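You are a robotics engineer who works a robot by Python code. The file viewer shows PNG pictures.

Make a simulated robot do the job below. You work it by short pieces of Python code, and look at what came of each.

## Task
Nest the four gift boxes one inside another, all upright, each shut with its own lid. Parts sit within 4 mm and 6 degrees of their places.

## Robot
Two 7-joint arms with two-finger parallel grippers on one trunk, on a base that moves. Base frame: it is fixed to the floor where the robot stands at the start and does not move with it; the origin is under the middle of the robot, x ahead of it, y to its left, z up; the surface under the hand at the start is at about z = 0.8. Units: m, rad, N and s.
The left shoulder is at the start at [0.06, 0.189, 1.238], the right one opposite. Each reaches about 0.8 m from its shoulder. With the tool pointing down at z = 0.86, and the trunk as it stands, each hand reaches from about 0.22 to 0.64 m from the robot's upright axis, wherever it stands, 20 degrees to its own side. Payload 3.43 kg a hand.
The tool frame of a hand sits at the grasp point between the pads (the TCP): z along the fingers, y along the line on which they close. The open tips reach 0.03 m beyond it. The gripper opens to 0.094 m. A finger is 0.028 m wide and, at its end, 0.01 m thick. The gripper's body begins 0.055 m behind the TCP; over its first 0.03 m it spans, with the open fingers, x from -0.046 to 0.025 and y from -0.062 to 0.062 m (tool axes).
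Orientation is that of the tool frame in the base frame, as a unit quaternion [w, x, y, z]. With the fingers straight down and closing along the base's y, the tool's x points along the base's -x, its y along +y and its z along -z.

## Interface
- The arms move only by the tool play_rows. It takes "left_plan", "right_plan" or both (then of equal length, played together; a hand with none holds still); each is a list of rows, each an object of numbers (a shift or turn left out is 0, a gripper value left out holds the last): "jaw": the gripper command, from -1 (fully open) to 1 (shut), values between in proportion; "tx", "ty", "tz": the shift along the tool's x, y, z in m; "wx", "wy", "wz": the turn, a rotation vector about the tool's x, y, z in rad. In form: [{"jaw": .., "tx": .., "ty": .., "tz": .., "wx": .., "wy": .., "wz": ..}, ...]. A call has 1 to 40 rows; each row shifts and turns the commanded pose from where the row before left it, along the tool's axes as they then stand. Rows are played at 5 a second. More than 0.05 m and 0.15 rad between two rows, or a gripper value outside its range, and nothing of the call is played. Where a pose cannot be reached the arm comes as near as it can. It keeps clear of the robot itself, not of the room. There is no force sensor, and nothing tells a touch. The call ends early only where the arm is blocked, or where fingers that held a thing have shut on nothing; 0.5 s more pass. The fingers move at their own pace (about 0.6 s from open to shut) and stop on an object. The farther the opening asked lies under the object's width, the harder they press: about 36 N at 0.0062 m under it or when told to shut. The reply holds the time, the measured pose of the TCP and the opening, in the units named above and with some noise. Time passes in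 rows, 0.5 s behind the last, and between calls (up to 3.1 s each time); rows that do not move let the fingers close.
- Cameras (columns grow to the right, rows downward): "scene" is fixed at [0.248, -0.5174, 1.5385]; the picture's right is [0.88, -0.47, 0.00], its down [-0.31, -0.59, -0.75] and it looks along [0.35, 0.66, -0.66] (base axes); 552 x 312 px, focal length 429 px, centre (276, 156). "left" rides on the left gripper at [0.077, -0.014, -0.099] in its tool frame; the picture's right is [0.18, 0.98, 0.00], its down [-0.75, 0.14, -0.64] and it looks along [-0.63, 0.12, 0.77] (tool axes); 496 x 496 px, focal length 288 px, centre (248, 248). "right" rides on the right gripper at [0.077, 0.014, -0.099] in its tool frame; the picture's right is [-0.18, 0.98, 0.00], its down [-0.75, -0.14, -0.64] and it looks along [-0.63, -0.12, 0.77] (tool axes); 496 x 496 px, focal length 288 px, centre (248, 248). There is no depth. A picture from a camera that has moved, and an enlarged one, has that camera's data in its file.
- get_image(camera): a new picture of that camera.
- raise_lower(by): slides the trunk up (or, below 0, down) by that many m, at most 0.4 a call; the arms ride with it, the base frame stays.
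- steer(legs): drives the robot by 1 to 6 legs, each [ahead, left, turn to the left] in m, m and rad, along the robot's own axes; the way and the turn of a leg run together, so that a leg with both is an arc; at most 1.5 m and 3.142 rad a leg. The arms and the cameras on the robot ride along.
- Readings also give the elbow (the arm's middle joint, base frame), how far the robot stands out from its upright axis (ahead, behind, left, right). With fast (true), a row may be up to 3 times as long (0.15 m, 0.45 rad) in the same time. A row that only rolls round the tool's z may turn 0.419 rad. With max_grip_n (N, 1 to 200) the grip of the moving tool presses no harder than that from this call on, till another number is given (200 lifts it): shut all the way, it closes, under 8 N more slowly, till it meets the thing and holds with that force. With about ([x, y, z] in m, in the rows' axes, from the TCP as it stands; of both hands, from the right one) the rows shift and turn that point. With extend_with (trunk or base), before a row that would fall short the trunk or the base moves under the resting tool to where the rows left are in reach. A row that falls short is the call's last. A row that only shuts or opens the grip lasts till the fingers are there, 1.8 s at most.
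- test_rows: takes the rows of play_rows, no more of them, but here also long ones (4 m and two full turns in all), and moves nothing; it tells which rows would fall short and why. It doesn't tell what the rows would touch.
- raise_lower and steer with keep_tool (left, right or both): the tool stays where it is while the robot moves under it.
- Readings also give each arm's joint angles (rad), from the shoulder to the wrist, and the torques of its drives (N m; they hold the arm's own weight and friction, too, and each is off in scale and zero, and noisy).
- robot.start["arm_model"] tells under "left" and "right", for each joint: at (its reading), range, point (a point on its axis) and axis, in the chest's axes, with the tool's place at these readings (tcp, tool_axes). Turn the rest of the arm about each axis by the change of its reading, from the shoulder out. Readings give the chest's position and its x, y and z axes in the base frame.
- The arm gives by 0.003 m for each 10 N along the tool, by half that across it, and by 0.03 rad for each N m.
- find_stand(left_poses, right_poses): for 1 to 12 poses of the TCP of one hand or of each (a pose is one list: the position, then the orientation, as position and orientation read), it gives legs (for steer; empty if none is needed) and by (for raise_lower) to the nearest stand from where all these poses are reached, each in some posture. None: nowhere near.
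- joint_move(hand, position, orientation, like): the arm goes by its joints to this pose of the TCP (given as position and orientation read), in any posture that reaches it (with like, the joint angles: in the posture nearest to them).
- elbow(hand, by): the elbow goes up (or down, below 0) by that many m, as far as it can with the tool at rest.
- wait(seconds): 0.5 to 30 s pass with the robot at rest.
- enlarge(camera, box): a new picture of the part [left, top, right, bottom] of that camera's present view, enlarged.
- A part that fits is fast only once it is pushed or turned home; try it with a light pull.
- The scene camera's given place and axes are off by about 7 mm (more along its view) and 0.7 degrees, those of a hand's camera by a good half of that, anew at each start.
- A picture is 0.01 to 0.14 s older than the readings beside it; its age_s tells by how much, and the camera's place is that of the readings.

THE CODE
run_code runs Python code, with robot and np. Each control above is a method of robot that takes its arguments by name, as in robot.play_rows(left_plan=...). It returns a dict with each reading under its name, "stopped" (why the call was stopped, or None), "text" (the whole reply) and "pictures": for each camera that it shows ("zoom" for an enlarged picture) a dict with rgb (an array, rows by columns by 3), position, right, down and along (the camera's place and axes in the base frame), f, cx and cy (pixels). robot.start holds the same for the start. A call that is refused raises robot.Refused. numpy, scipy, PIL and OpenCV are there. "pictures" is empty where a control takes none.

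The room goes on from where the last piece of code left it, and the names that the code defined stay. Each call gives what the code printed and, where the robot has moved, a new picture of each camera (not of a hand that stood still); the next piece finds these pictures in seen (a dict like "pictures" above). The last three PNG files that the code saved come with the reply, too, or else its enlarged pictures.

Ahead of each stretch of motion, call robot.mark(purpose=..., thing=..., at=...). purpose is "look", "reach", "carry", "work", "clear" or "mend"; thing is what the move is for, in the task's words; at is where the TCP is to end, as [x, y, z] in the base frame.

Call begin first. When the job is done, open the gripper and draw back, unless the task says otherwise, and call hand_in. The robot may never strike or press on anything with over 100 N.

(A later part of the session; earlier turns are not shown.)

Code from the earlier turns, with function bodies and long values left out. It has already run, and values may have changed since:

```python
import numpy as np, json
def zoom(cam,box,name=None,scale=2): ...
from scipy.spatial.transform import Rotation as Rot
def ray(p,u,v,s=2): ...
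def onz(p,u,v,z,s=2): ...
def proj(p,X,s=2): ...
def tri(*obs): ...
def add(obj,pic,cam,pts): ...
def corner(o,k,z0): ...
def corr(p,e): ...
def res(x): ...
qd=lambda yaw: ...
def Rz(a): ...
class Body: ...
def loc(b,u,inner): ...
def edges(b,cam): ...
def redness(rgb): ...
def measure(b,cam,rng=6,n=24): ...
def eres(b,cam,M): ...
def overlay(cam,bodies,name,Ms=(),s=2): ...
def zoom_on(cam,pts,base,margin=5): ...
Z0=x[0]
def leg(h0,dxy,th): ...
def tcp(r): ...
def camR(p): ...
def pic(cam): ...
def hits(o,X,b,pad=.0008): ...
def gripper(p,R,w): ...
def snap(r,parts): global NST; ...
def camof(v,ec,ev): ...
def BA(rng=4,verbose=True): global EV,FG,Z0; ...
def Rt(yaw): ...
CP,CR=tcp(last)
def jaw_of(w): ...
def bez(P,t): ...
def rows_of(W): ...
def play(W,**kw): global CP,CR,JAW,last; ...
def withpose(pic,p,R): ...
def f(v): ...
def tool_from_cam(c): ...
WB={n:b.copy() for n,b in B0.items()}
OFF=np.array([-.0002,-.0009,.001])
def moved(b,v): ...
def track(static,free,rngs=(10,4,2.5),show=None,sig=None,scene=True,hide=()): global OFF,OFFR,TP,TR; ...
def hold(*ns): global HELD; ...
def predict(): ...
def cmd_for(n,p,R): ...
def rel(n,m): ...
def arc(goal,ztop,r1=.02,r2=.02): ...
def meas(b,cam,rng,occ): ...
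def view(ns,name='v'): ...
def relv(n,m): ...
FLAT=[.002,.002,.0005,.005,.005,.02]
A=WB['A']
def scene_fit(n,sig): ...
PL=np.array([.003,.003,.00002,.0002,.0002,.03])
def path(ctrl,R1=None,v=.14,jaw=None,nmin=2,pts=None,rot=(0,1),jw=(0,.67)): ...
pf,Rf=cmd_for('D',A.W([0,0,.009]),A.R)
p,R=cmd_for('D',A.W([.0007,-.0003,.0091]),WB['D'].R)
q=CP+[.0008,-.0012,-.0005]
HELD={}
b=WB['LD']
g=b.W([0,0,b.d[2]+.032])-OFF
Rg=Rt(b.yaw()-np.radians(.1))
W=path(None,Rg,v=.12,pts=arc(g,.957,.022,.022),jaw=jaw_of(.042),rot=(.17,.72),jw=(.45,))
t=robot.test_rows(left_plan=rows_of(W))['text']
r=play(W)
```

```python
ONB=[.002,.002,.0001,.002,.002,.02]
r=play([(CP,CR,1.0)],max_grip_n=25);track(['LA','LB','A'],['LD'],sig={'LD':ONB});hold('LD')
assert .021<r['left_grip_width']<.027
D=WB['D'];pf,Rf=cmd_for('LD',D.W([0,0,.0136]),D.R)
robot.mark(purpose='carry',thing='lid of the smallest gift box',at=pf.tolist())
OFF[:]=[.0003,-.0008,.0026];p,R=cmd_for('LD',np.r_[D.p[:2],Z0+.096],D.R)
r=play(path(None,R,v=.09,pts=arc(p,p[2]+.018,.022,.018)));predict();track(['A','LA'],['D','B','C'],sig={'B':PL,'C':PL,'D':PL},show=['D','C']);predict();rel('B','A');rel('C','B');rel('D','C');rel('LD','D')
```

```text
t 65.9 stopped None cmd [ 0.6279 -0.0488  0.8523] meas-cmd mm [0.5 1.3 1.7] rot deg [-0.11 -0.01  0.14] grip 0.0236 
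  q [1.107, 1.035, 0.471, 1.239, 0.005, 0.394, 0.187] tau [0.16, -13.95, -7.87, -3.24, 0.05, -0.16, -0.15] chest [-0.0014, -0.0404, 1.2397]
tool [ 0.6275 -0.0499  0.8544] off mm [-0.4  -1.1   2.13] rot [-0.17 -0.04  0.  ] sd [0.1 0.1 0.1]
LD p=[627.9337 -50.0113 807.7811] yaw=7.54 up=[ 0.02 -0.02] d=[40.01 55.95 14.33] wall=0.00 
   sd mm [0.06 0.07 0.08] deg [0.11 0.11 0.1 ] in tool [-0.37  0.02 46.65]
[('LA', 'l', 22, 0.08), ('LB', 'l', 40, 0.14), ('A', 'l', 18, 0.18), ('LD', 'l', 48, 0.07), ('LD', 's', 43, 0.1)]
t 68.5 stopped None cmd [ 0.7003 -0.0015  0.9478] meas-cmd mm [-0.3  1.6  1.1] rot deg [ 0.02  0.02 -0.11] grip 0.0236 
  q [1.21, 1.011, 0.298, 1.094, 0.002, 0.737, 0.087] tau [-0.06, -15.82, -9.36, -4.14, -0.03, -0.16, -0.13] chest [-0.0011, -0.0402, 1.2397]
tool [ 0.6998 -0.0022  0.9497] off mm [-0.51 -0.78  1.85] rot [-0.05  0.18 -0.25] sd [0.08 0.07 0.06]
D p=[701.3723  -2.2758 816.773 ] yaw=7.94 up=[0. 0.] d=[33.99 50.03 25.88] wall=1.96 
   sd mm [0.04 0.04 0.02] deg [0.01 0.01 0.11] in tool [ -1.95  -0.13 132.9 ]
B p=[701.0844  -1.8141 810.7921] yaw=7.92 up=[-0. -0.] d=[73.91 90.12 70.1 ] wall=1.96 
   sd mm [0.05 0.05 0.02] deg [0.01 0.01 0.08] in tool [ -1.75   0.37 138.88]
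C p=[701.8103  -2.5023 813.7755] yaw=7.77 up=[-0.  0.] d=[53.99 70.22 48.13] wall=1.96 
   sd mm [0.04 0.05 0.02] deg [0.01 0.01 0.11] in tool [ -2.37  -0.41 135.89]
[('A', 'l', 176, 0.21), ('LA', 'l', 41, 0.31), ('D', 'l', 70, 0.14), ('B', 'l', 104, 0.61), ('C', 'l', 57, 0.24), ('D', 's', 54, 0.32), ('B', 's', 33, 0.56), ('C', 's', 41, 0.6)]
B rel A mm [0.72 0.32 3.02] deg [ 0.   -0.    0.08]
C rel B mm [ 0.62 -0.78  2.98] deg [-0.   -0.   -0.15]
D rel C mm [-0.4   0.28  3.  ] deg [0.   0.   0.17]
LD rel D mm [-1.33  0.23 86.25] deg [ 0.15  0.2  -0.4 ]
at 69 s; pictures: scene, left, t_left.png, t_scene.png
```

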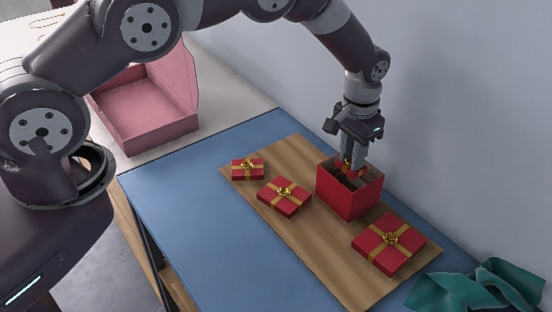

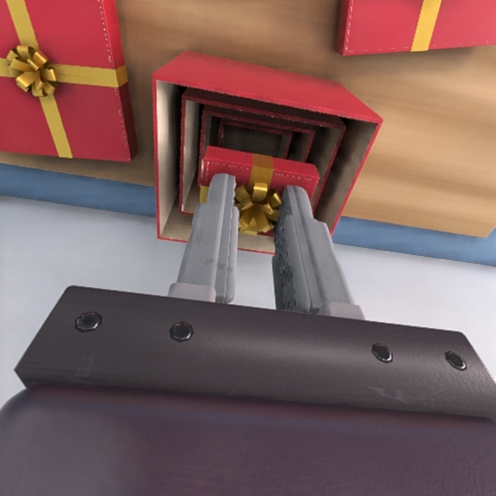

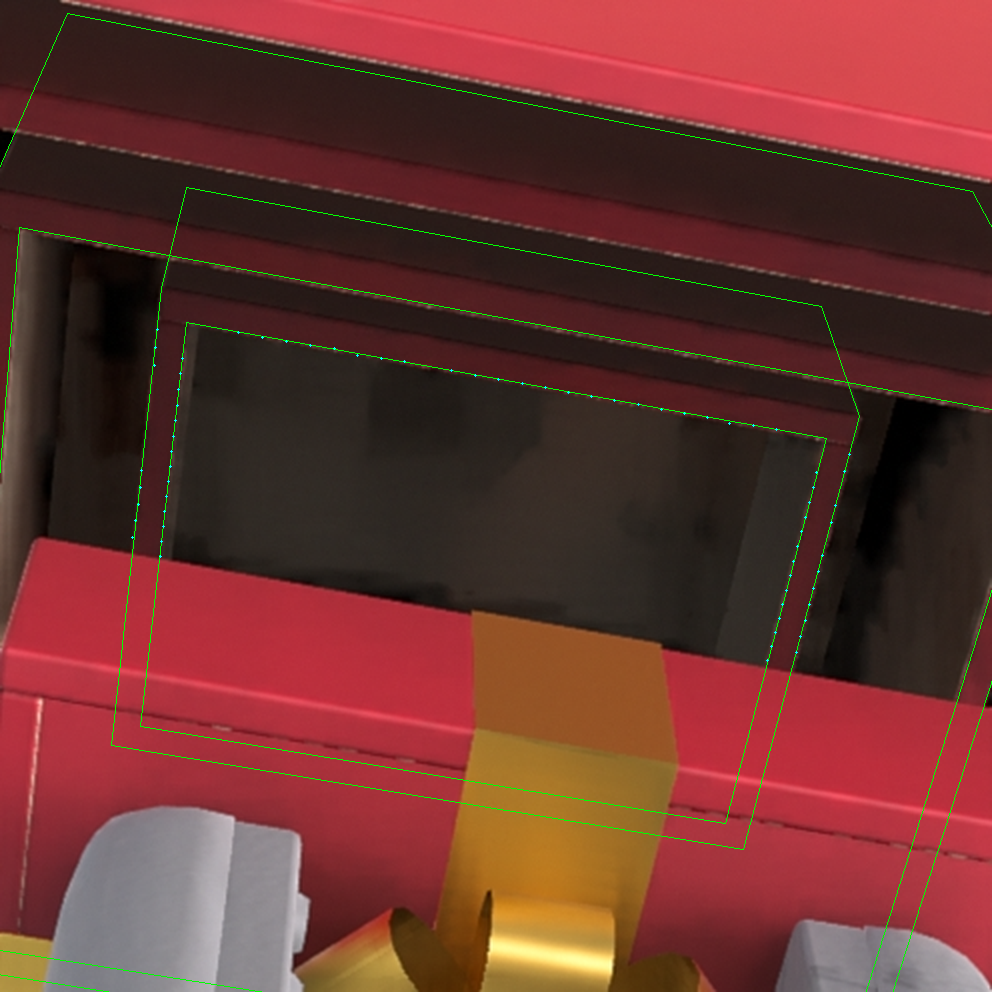

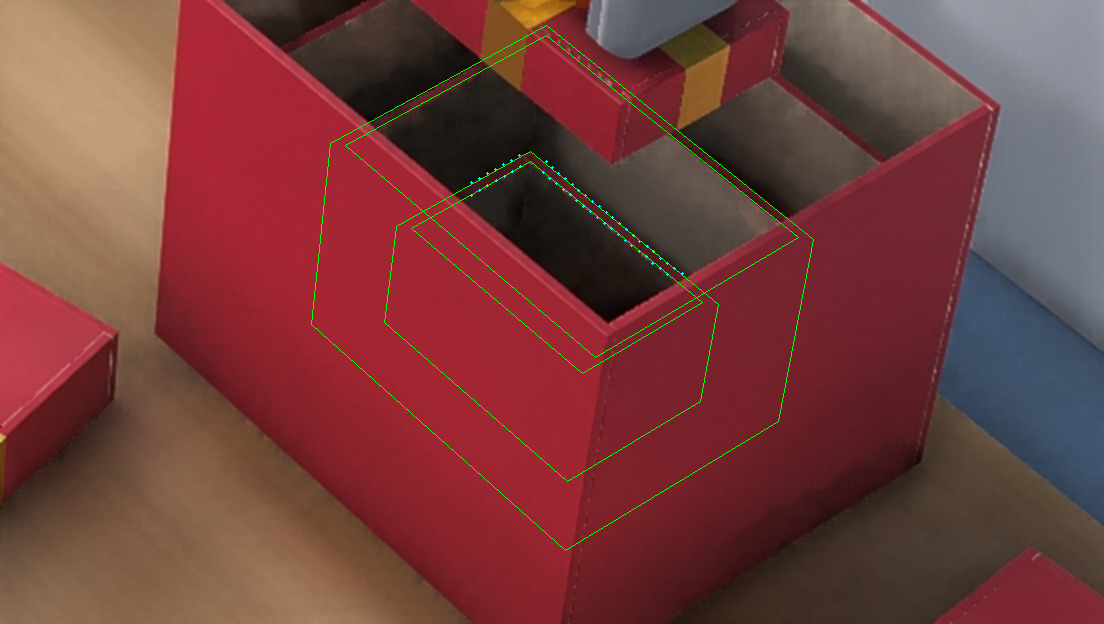

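```python
def yawonly(R): return Rz(np.arctan2(R[1,0],R[0,0]))
def goto(lid,box,h,static,v=.05,turn=True):
    bx=WB[box];L=WB[lid];dy=(bx.yaw()-L.yaw()+np.pi/4)%(np.pi/2)-np.pi/4
    p,R=cmd_for(lid,bx.W([0,0,bx.d[2]+h]),Rz(dy if turn else 0)@L.R)
    r=play(path([p],R,v=v,nmin=1));predict();track(static,[]);predict();rel(lid,box);e=relv(lid,box)-[0,0,bx.d[2]];print('  over rim mm',(e*1000).round(2));return e
OFF[:]=[0,-.0007,.0023];predict()
e=goto('LD','D',.003,['A','LA']);view(['LD','C','B','A'])
```

```text
t 70.1 stopped None cmd [ 0.7011 -0.0016  0.89  ] meas-cmd mm [ 0.2 -0.   1.5] rot deg [ 0.02  0.02 -0.05] grip 0.0236 
  q [1.208, 1.166, 0.295, 0.991, 0.002, 0.689, 0.099] tau [-0.06, -16.31, -8.86, -4.17, 0.0, -0.15, -0.16] chest [-0.001, -0.0401, 1.2397]
tool [ 0.7015 -0.0029  0.8926] off mm [ 0.37 -1.33  2.56] rot [-0.01  0.1  -0.18] sd [0.06 0.04 0.06]
[('A', 'l', 149, 0.14), ('LA', 'l', 23, 0.44)]
LD rel D mm [ 0.35 -0.66 29.13] deg [0.17 0.12 0.07]
  over rim mm [ 0.35 -0.66  3.26]
at 70 s; pictures: scene, left, vl.png, vs.png
```

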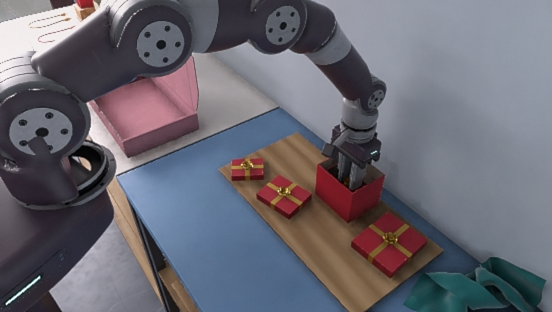

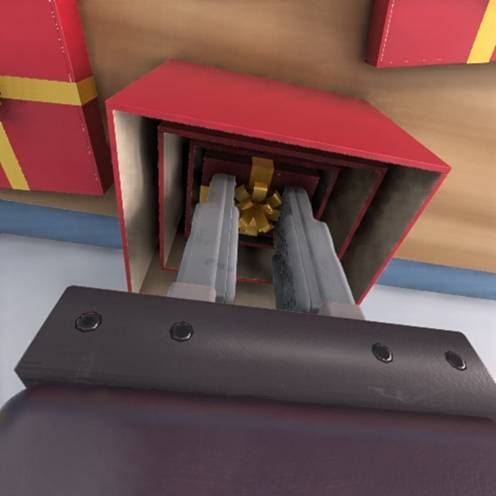

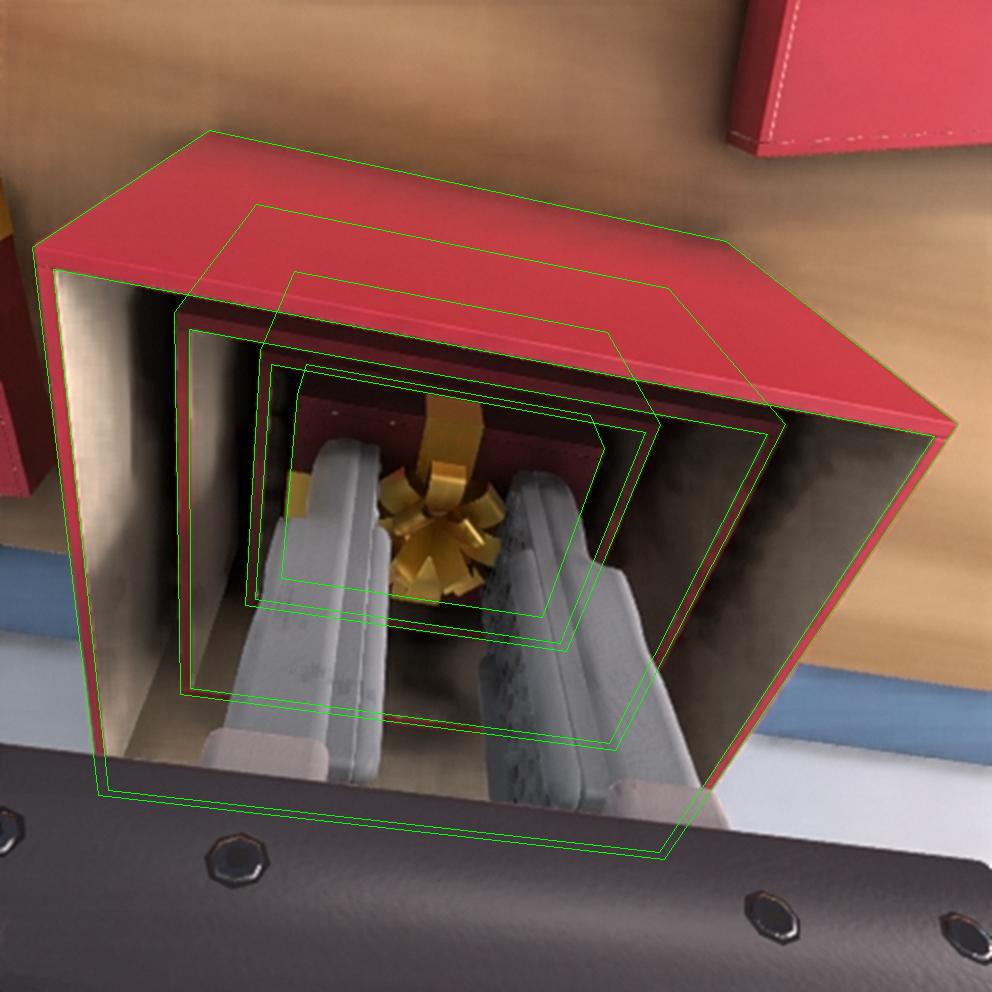

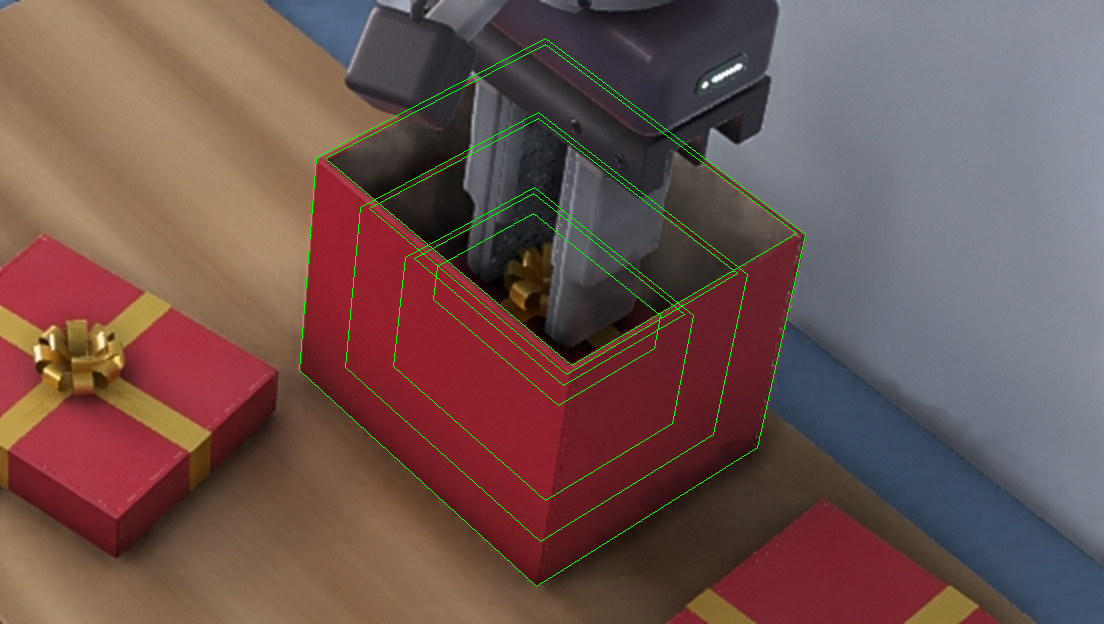

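```python
def seat_lid(lid,box,static):
    bx=WB[box];L=WB[lid];e=relv(lid,box)-[0,0,bx.d[2]];oz=OFF[2]
    p,_=cmd_for(lid,bx.W([0,0,bx.d[2]]),L.R)
    r=play([(p+[0,0,h],CR,None) for h in(max(.0012,e[2]*.6),.0003,-.002,-.004)]);predict();track(static,[]);predict();e=relv(lid,box)-[0,0,bx.d[2]];print('  over rim mm',(e*1000).round(2))
    if e[2]>-.0025: print('CAUGHT');return False
    dep=L.d[2]-.002
    r=play(path([p-[0,0,dep+.002]],CR,v=.02));OFF[2]+=.0015;predict();track(static,[]);predict();e=relv(lid,box)-[0,0,bx.d[2]];print('  over rim mm',(e*1000).round(2),'home',-round(dep*1000,2));rel(lid,box)
    return abs(e[2]+dep)<.001
ok=seat_lid('LD','D',['A','LA']);print(ok);view(['LD','C','B'])
```

```text
t 71.2 stopped None cmd [ 0.7007 -0.001   0.8827] meas-cmd mm [-1.1  0.8  1.7] rot deg [ 0.02  0.02 -0.05] grip 0.0236 
  q [1.21, 1.182, 0.298, 0.984, 0.002, 0.677, 0.098] tau [0.23, -16.08, -9.03, -4.17, 0.04, -0.14, -0.15] chest [-0.001, -0.0402, 1.2397]
tool [ 0.6996 -0.0021  0.8852] off mm [-1.12 -1.15  2.47] rot [-0.03  0.13 -0.18] sd [0.05 0.04 0.06]
[('A', 'l', 134, 0.11), ('LA', 'l', 17, 0.41)]
  over rim mm [-1.49  0.37 -4.09]
t 72.1 stopped None cmd [ 0.7007 -0.001   0.8724] meas-cmd mm [0.1 0.6 5.1] rot deg [ 0.03 -0.09 -0.05] grip 0.0236 
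  q [1.21, 1.213, 0.291, 0.958, 0.003, 0.675, 0.094] tau [0.17, -13.18, -8.06, -3.86, -0.16, -0.03, -0.1] chest [-0.0023, -0.0396, 1.2385]
tool [ 0.7008 -0.0022  0.8776] off mm [ 0.09 -1.2   5.18] rot [-0.1  -0.02 -0.19] sd [0.05 0.04 0.06]
[('A', 'l', 127, 0.13), ('LA', 'l', 16, 0.33)]
  over rim mm [ -0.17   0.1  -11.71] home -12.33
LD rel D mm [-0.17  0.1  14.17] deg [0.07 0.01 0.06]
True
at 72 s; pictures: scene, left, vl.png, vs.png
```

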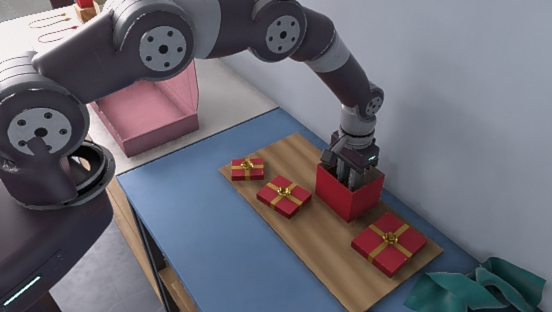

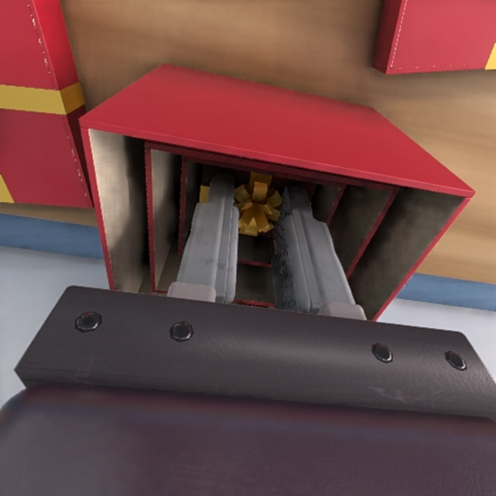

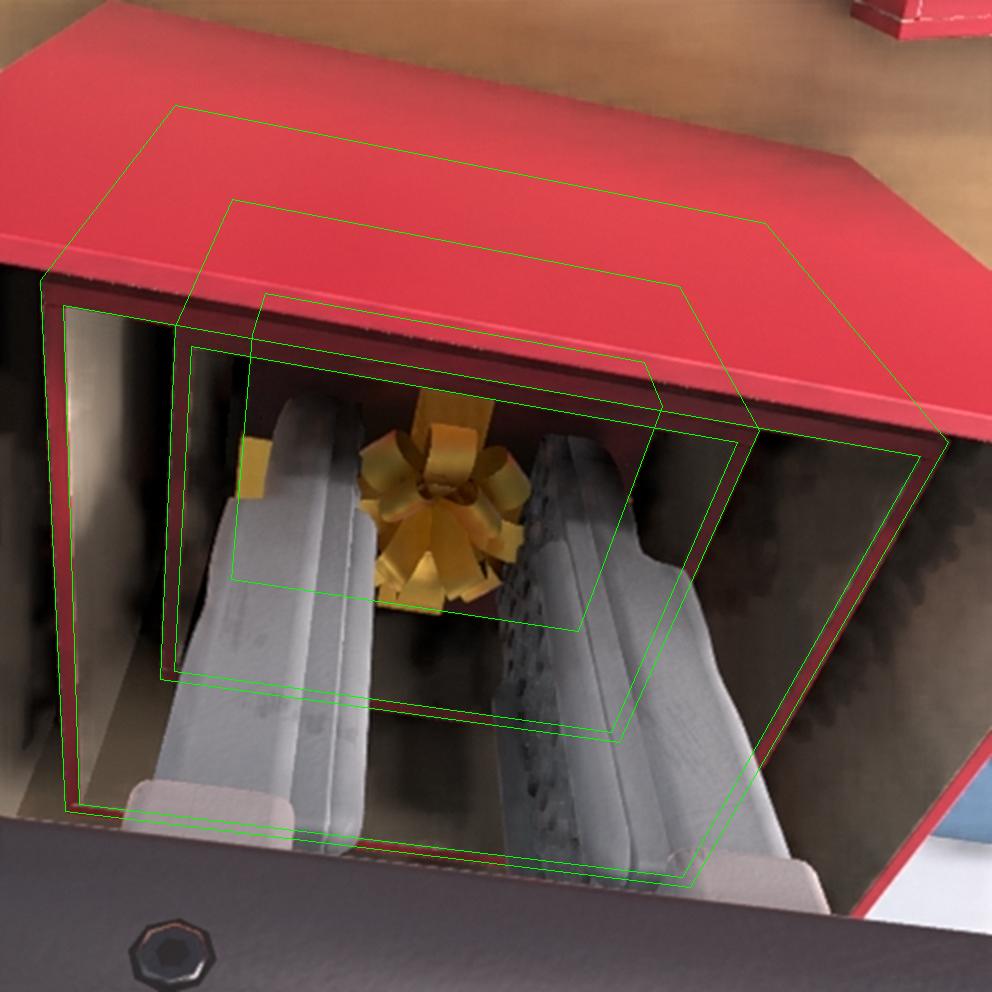

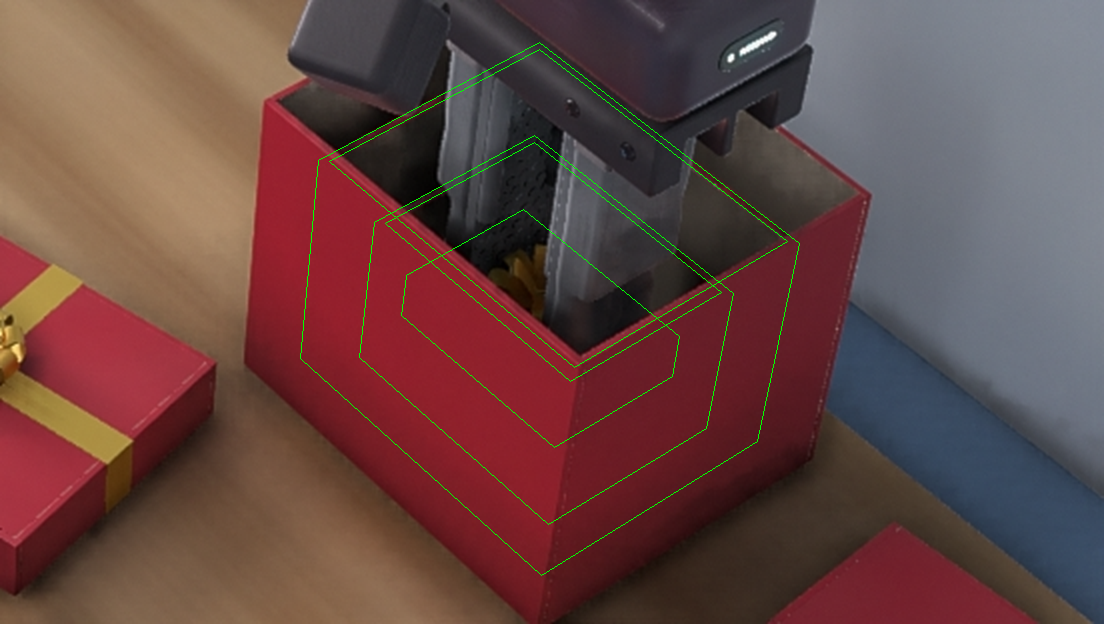

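```python
def release(lid,thing):
    global HELD
    robot.mark(purpose='clear',thing=thing,at=(CP+[0,0,.0025]).tolist())
    r=play([(CP+[0,0,.0025],CR,None),(CP+[0,0,.0025],CR,jaw_of(.036))]);HELD={};WB[lid].R=yawonly(WB[lid].R)
    assert r['left_grip_width']>.032
def fetch(lid,thing,static,yaw=None,off=(0,-.001,.0018),r2=.04):
    b=WB[lid];OFF[:]=off;g=b.W([0,0,b.d[2]+.032])-OFF;Rg=Rt(b.yaw() if yaw is None else yaw)
    W=path(None,Rg,v=.14,pts=arc(g,.962,.024,r2),jaw=jaw_of(.044),rot=(.25,.8),jw=(.45,));t=robot.test_rows(left_plan=rows_of(W))['text'];print(len(W),t)
    assert 'every row' in t
    robot.mark(purpose='reach',thing=thing,at=g.tolist())
    r=play(W);track(static+[lid],[]);print('tool rel lid',(TP-b.p)@b.R*1000);view([lid])
release('LD','lid of the smallest gift box')
fetch('LC','lid of the third-largest gift box',['LB'])
print(WB['LD']);b=scene_fit('LD',PL);b=scene_fit('B',PL);b=scene_fit('A',PL);b=scene_fit('C',PL)
```

```text
t 73.1 stopped None cmd [ 0.7007 -0.001   0.8749] meas-cmd mm [-1.2  1.1  0.2] rot deg [-0.1   0.13  0.41] grip 0.0357 
  q [1.21, 1.208, 0.295, 0.963, 0.003, 0.674, 0.103] tau [-0.33, -15.68, -9.31, -4.62, -0.06, -0.06, -0.11] chest [-0.0006, -0.0389, 1.2389]
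16 every row is in reach
t 77.2 stopped None cmd [0.5415 0.1866 0.8542] meas-cmd mm [-1.2  1.   0.1] rot deg [-0.    0.    0.16] grip 0.0436 
  q [1.71, 0.944, 0.562, 1.332, 0.003, 0.304, 0.588] tau [-0.49, -12.77, -7.28, -2.95, 0.04, -0.15, -0.15] chest [-0.0023, -0.0393, 1.2397]
tool [0.5403 0.1867 0.8552] off mm [-1.22  0.09  0.99] rot [-0.18 -0.09  0.05] sd [0.11 0.09 0.09]
[('LB', 'l', 23, 0.15), ('LC', 'l', 57, 0.17)]
tool rel lid [ 0.4703  1.5687 47.4511]
p=[701.1872  -2.2056 830.9426] yaw=8.00 up=[0. 0.] d=[40.01 55.95 14.33] wall=0.00
scene fit LD p=[701.0651  -2.1034 830.9426] yaw=8.00 up=[-0. -0.] d=[40.01 55.95 14.33] wall=0.00 17 0.24
scene fit B p=[701.2273  -1.4077 810.7922] yaw=7.97 up=[-0. -0.] d=[73.91 90.12 70.1 ] wall=1.96 94 0.43
scene fit A p=[700.502   -2.2254 807.7748] yaw=7.82 up=[0. 0.] d=[ 94.04 110.26  92.34] wall=1.96 166 0.14
scene fit C p=[701.8891  -2.4369 813.7756] yaw=7.83 up=[-0. -0.] d=[53.99 70.22 48.13] wall=1.96 84 0.29
at 77 s; pictures: scene, left, vl.png, vs.png, sf.png
```

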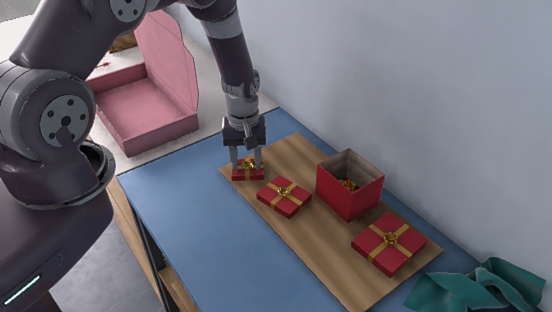

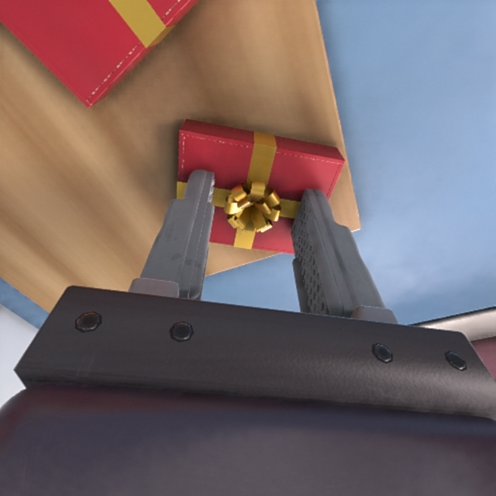

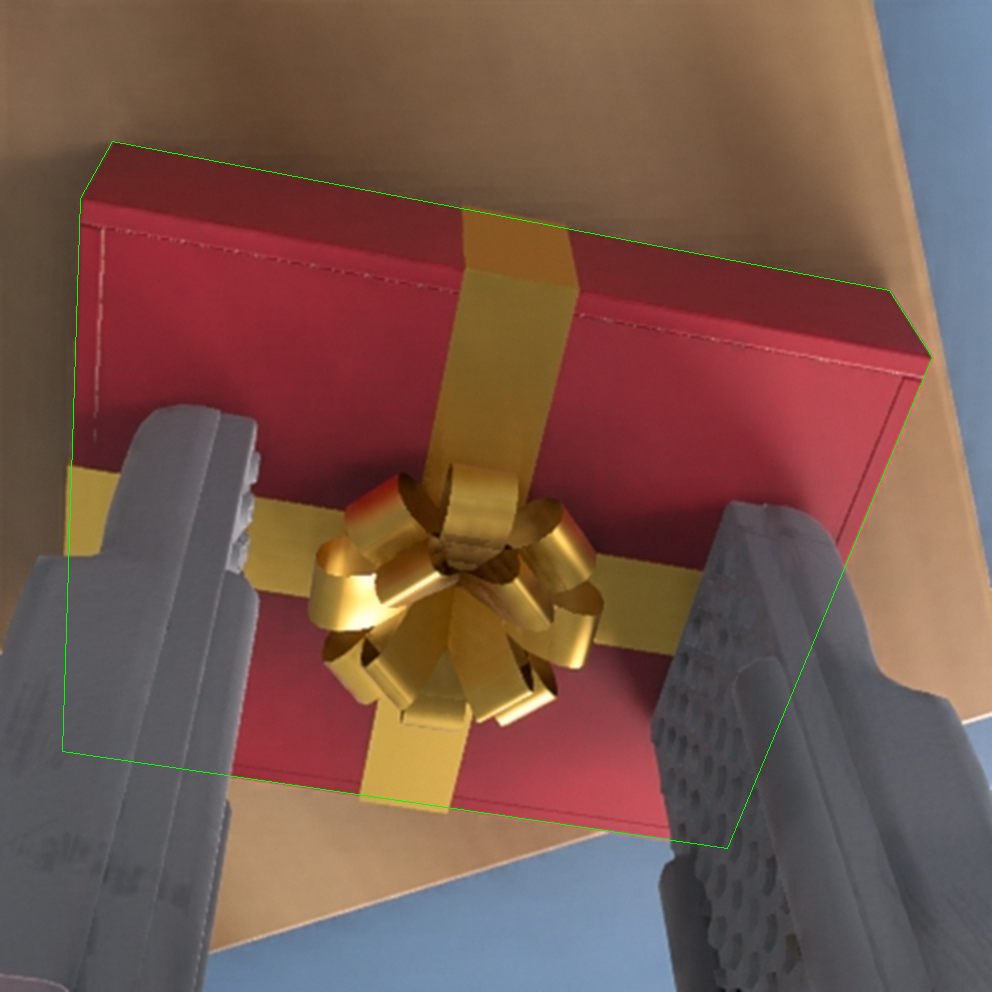

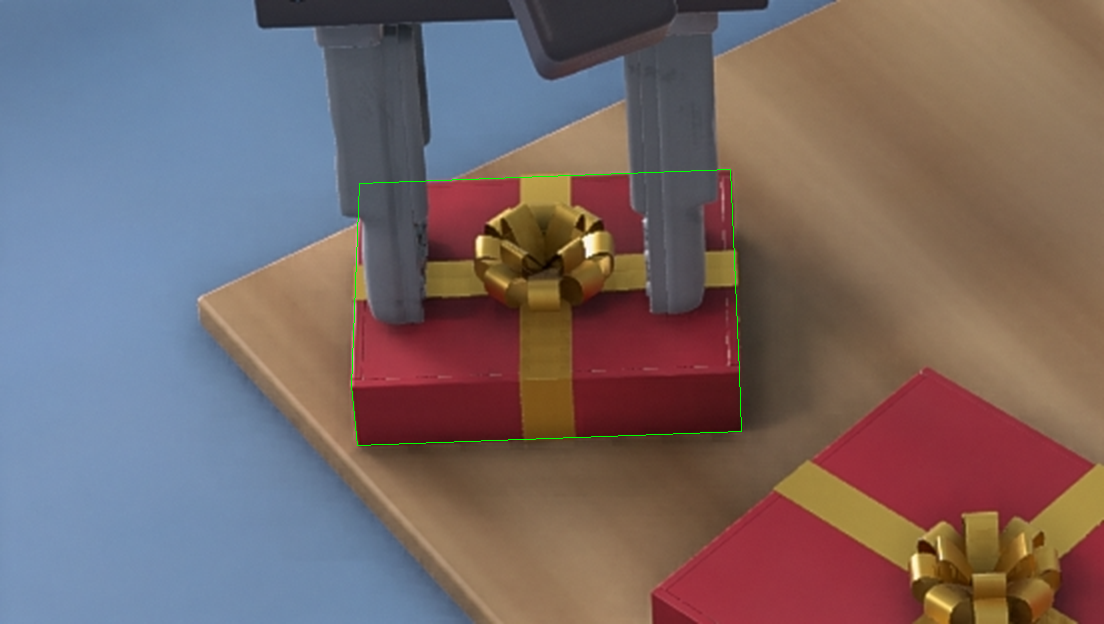

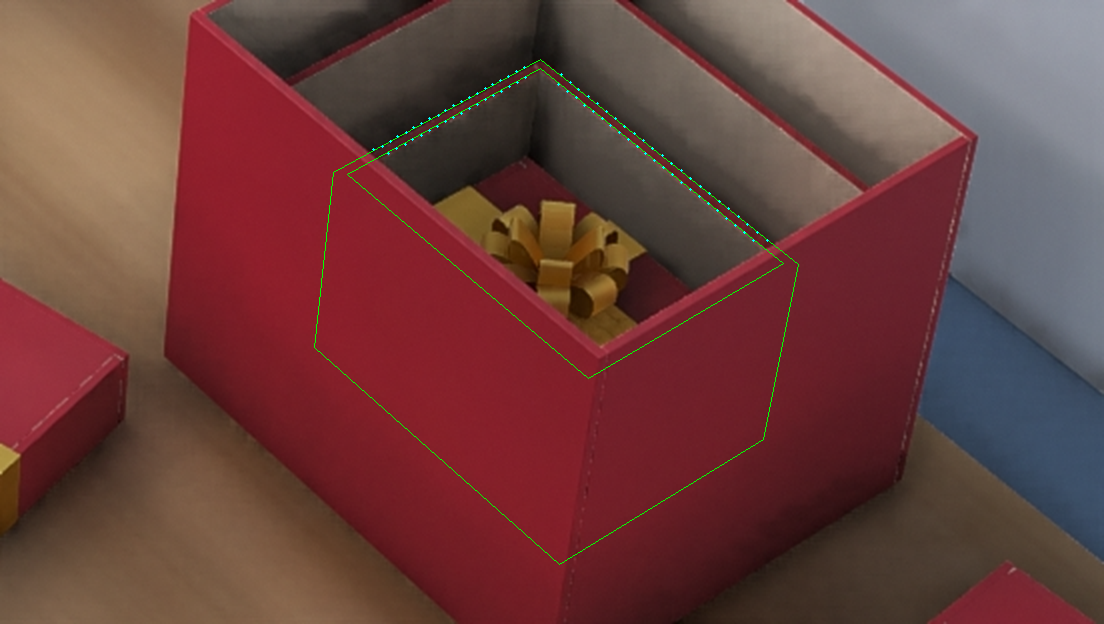

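```python
r=play([(CP,CR,1.0)],max_grip_n=25);track(['LB'],['LC'],sig={'LC':[.002,.002,.0003,.008,.008,.02]});hold('LC')
assert .021<r['left_grip_width']<.027
C=WB['C'];pf,Rf=cmd_for('LC',C.W([0,0,.034]),C.R)
robot.mark(purpose='carry',thing='lid of the third-largest gift box',at=pf.tolist())
OFF[:]=[-.0002,-.001,.0022];OFFR=Rot.from_rotvec(np.radians([-.05,.08,-.1])).as_matrix();p,R=cmd_for('LC',np.r_[C.p[:2],Z0+.098],C.R)
r=play(path(None,R,v=.12,pts=arc(p,p[2]+.018,.07,.018),rot=(.12,.88)));predict();track(['A','LA'],['LC','B','C'],sig={'B':PL,'C':PL,'LC':[.002]*3+[.008]*3},show=['LC','C']);print(HELD['LC'][0]*1000);rel('LC','C');Lfit=WB['LC'].copy();predict();rel('LC','C')
```

```text
t 78.4 stopped None cmd [0.5415 0.1866 0.8542] meas-cmd mm [-0.7  0.9  0.2] rot deg [-0.06  0.1   0.16] grip 0.0238 
  q [1.709, 0.946, 0.559, 1.328, 0.0, 0.309, 0.592] tau [0.1, -13.2, -7.6, -2.95, 0.0, -0.09, -0.12] chest [-0.0022, -0.0393, 1.2397]
tool [0.5408 0.1865 0.8553] off mm [-0.74 -0.08  1.05] rot [-0.15 -0.06  0.03] sd [0.14 0.17 0.17]
LC p=[540.7277 185.9835 807.6942] yaw=64.74 up=[-0.    0.15] d=[60.   76.07 16.26] wall=0.00 
   sd mm [0.11 0.13 0.15] deg [0.23 0.21 0.11] in tool [ 0.42 -0.06 47.6 ]
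[('LB', 'l', 21, 0.19), ('LC', 'l', 58, 0.14), ('LC', 's', 60, 0.11)]
t 82.6 stopped None cmd [ 0.7024 -0.0013  0.9512] meas-cmd mm [0.  1.8 1.3] rot deg [-0.12  0.11  0.33] grip 0.0238 
  q [1.21, 1.004, 0.311, 1.07, 0.003, 0.754, 0.099] tau [0.28, -15.19, -9.33, -4.88, -0.03, -0.19, -0.18] chest [-0.0016, -0.0406, 1.24]
tool [ 0.7026 -0.0026  0.9533] off mm [ 0.25 -1.2   2.09] rot [-0.08  0.09  0.14] sd [0.09 0.07 0.07]
LC p=[701.8628  -2.8921 906.1611] yaw=8.37 up=[-0.01  0.03] d=[60.   76.07 16.26] wall=0.00 
   sd mm [0.08 0.08 0.1 ] deg [0.21 0.22 0.12] in tool [ 0.83 -0.16 47.11]
B p=[701.0716  -1.8472 810.7937] yaw=7.91 up=[-0. -0.] d=[73.91 90.12 70.1 ] wall=1.96 
   sd mm [0.06 0.1  0.02] deg [0.01 0.01 0.1 ] in tool [  1.49   1.11 142.47]
C p=[701.8311  -2.452  813.7757] yaw=7.68 up=[-0.  0.] d=[53.99 70.22 48.13] wall=1.96 
   sd mm [0.08 0.11 0.02] deg [0.01 0.01 0.26] in tool [  0.82   0.4  139.49]
[('A', 'l', 165, 0.17), ('LA', 'l', 40, 0.34), ('LC', 'l', 44, 0.35), ('B', 'l', 32, 0.14), ('C', 'l', 15, 0.15), ('LC', 's', 52, 0.19), ('B', 's', 20, 0.58), ('C', 's', 30, 0.99)]
[ 0.4206 -0.0586 47.6   ]
LC rel C mm [-0.03 -0.44 92.39] deg [-0.03 -0.01  0.69]
LC rel C mm [ 0.38 -0.33 91.89] deg [-0.03  0.02  0.33]
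at 83 s; pictures: scene, left, t_left.png, t_scene.png
```

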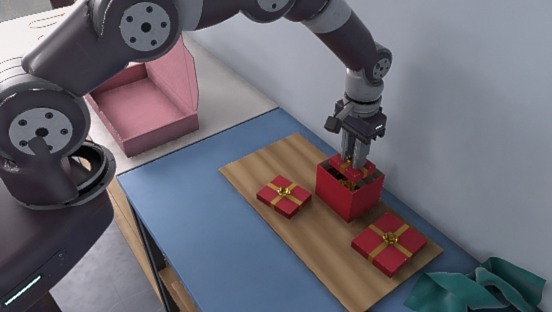

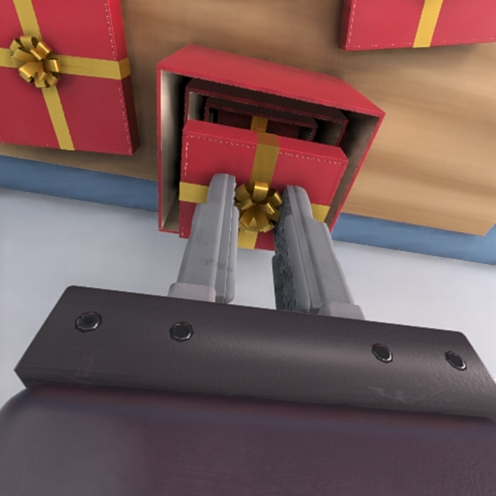

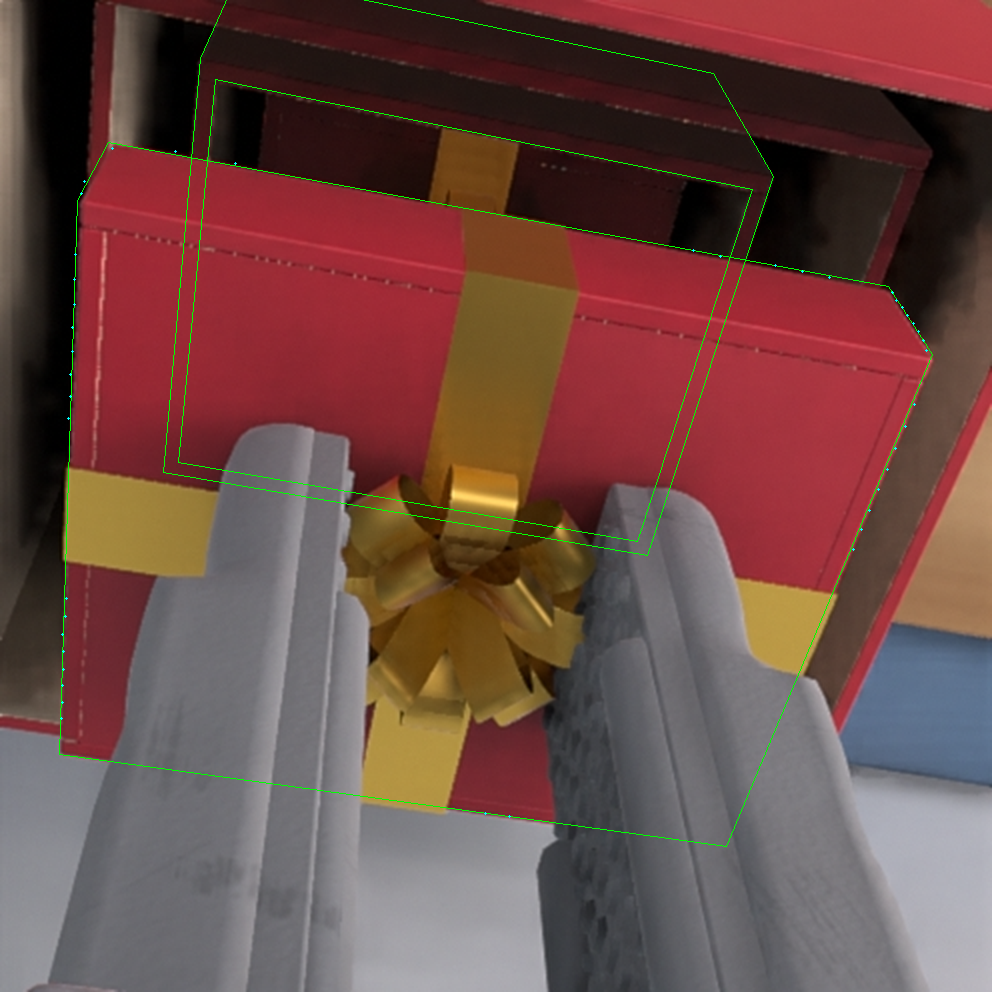

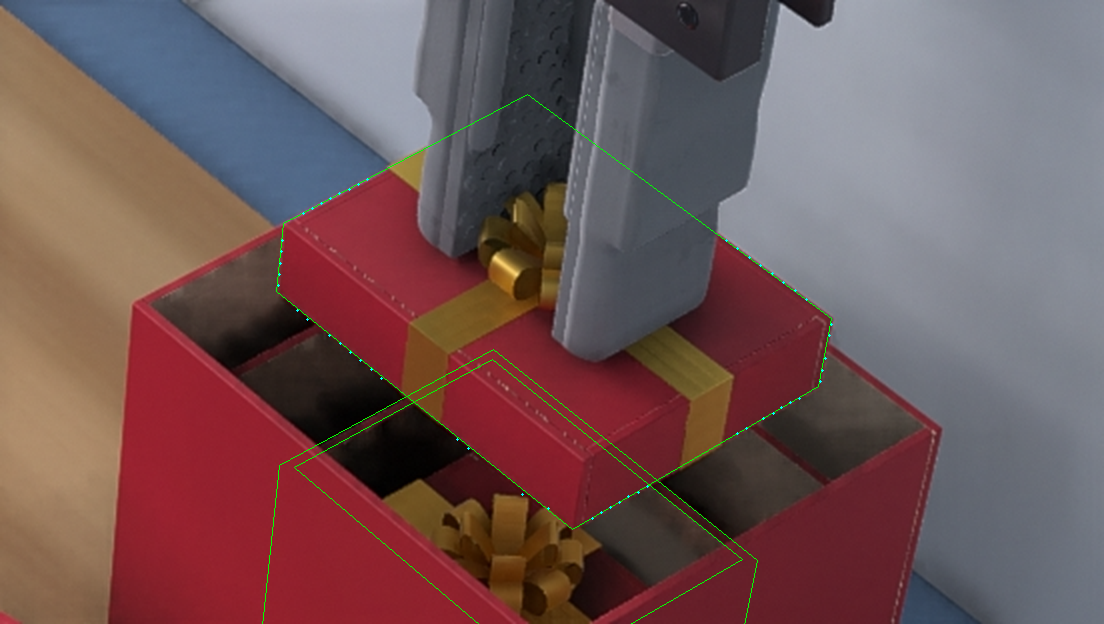

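```python
def blend(n,b2,w=.5):
    b=WB[n];WB[n]=moved(b,w*np.r_[b2.p-b.p,Rot.from_matrix(b2.R@b.R.T).as_rotvec()]);hold(n)
blend('LC',Lfit);WB['C'].R=Rz(np.radians(7.78))
e=goto('LC','C',.0025,['A','LA'])
if abs(e[:2]).max()>.0009: e=goto('LC','C',.0015,['A','LA'],turn=False)
if abs(e[:2]).max()<.0009: print(seat_lid('LC','C',['A','LA']))
view(['LC','B'])
```

```text
t 83.9 stopped None cmd [ 0.7022 -0.001   0.9097] meas-cmd mm [-0.5  1.5  1.3] rot deg [-0.33 -0.13  0.28] grip 0.0238 
  q [1.213, 1.103, 0.318, 1.012, 0.009, 0.702, 0.082] tau [-0.08, -16.02, -9.0, -4.27, -0.01, -0.14, -0.1] chest [-0.0014, -0.0406, 1.24]
tool [ 0.7023 -0.0015  0.912 ] off mm [ 0.14 -0.52  2.36] rot [-0.28 -0.06  0.06] sd [0.07 0.05 0.06]
[('A', 'l', 160, 0.16), ('LA', 'l', 34, 0.34)]
LC rel C mm [ 0.08  0.51 50.89] deg [-0.25 -0.12 -0.08]
  over rim mm [0.08 0.51 2.76]
t 85.0 stopped None cmd [ 0.7021 -0.0015  0.9029] meas-cmd mm [0.4 1.9 1.9] rot deg [-0.33 -0.13  0.28] grip 0.0238 
  q [1.213, 1.121, 0.318, 1.0, 0.009, 0.696, 0.082] tau [-0.14, -16.25, -9.57, -4.64, 0.0, -0.15, -0.15] chest [-0.0015, -0.0406, 1.24]
tool [ 0.7021 -0.0017  0.9055] off mm [-0.04 -0.23  2.58] rot [-0.28 -0.13  0.05] sd [0.06 0.05 0.06]
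[('A', 'l', 161, 0.16), ('LA', 'l', 33, 0.27)]
  over rim mm [-0.08  0.31 -3.77]
t 86.1 stopped None cmd [ 0.7021 -0.0015  0.8906] meas-cmd mm [-0.1  1.7  3.2] rot deg [ 0.02 -0.22  0.16] grip 0.0238 
  q [1.21, 1.15, 0.316, 0.981, 0.002, 0.688, 0.089] tau [-0.55, -13.34, -7.55, -3.25, 0.06, 0.08, -0.12] chest [-0.0019, -0.0406, 1.2401]
tool [ 0.7022 -0.0023  0.8955] off mm [ 0.07 -0.84  4.9 ] rot [-0.07 -0.2  -0.  ] sd [0.06 0.04 0.06]
[('A', 'l', 152, 0.14), ('LA', 'l', 22, 0.46)]
  over rim mm [  0.03  -0.14 -13.72] home -14.26
LC rel C mm [ 0.03 -0.14 34.4 ] deg [-0.06 -0.29 -0.15]
True
at 86 s; pictures: scene, left, vl.png, vs.png
```

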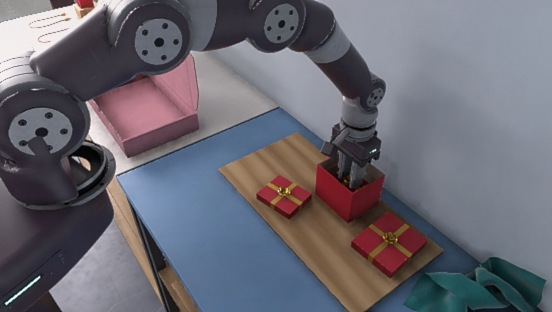

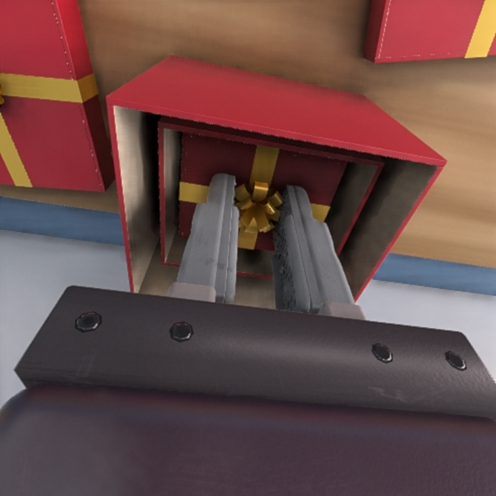

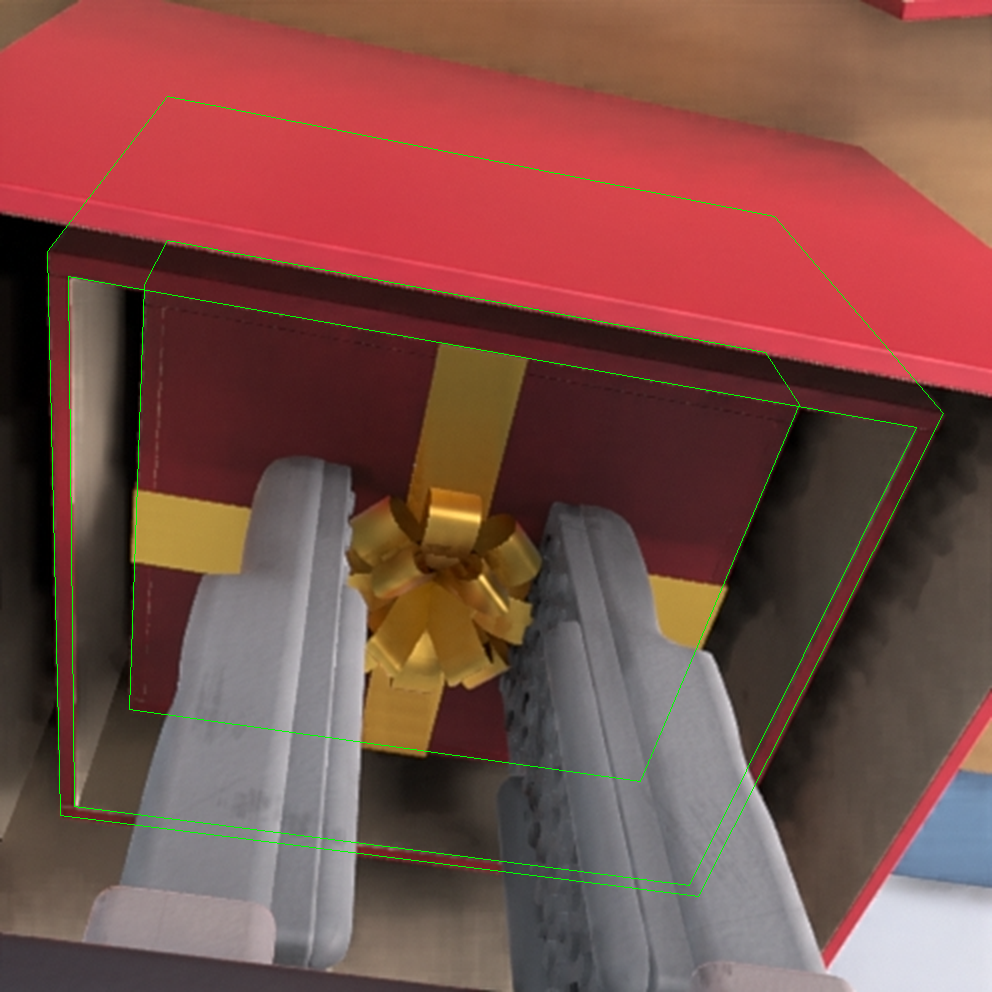

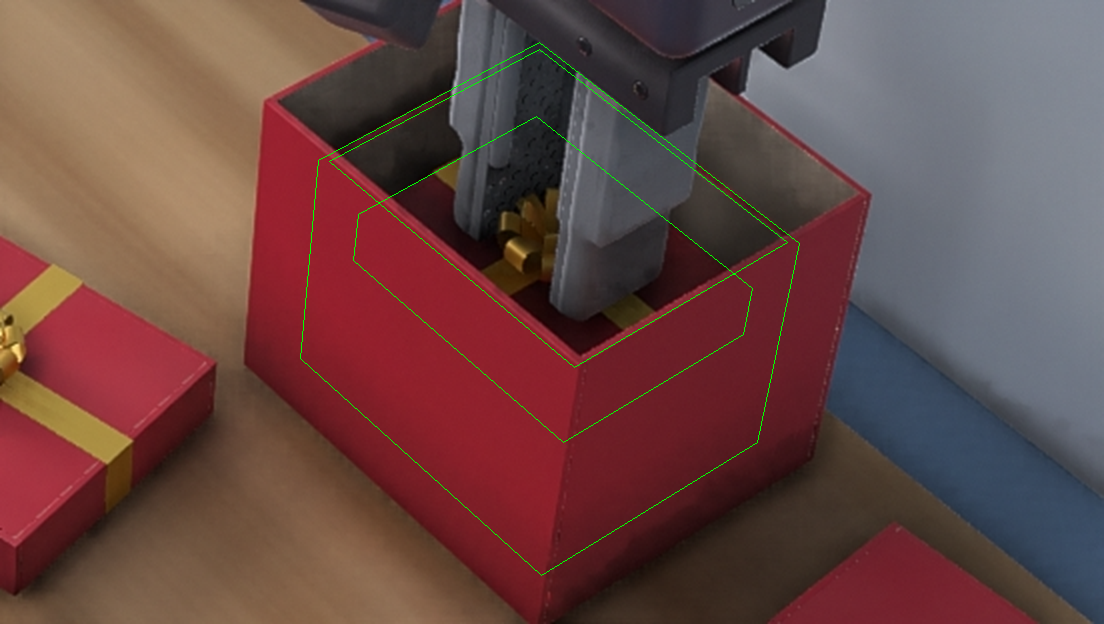

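```python
release('LC','lid of the third-largest gift box')
fetch('LB','lid of the second-largest gift box',['A'],off=(-.0005,-.0007,.0013),r2=.035)
print(WB['LC']);b=scene_fit('B',PL);b=scene_fit('A',PL);b=scene_fit('LC',PL)
```

```text
t 86.8 stopped None cmd [ 0.7021 -0.0015  0.8931] meas-cmd mm [-1.7  1.1  2.7] rot deg [ 0.01 -0.11  0.16] grip 0.0356 
  q [1.208, 1.145, 0.318, 0.984, 0.0, 0.689, 0.091] tau [0.02, -15.86, -9.45, -4.56, 0.06, -0.06, -0.15] chest [-0.0015, -0.0407, 1.2399]
11 every row is in reach
t 89.4 stopped None cmd [0.5762 0.0658 0.8567] meas-cmd mm [-1.8  1.   1.8] rot deg [ 0.   -0.    0.29] grip 0.0437 
  q [1.393, 0.918, 0.557, 1.414, 0.002, 0.25, 0.15] tau [-0.3, -13.53, -7.26, -2.39, -0.09, -0.13, -0.12] chest [-0.0013, -0.0394, 1.2402]
tool [0.5737 0.0645 0.8586] off mm [-2.46 -1.31  1.88] rot [-0.05  0.03  0.16] sd [0.09 0.1  0.09]
[('A', 'l', 22, 0.08), ('LB', 'l', 64, 0.14)]
tool rel lid [-2.047   0.1461 50.7786]
p=[701.8825  -2.5898 848.1803] yaw=7.63 up=[0. 0.] d=[60.   76.07 16.26] wall=0.00
scene fit B p=[701.2924  -1.4623 810.7938] yaw=7.91 up=[-0. -0.] d=[73.91 90.12 70.1 ] wall=1.96 94 0.52
scene fit A p=[700.5208  -2.2205 807.7752] yaw=7.88 up=[-0.  0.] d=[ 94.04 110.26  92.34] wall=1.96 133 0.11
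scene fit LC p=[701.1879  -2.3869 848.1802] yaw=7.48 up=[-0. -0.] d=[60.   76.07 16.26] wall=0.00 29 0.17
at 89 s; pictures: scene, left, vl.png, vs.png, sf.png
```

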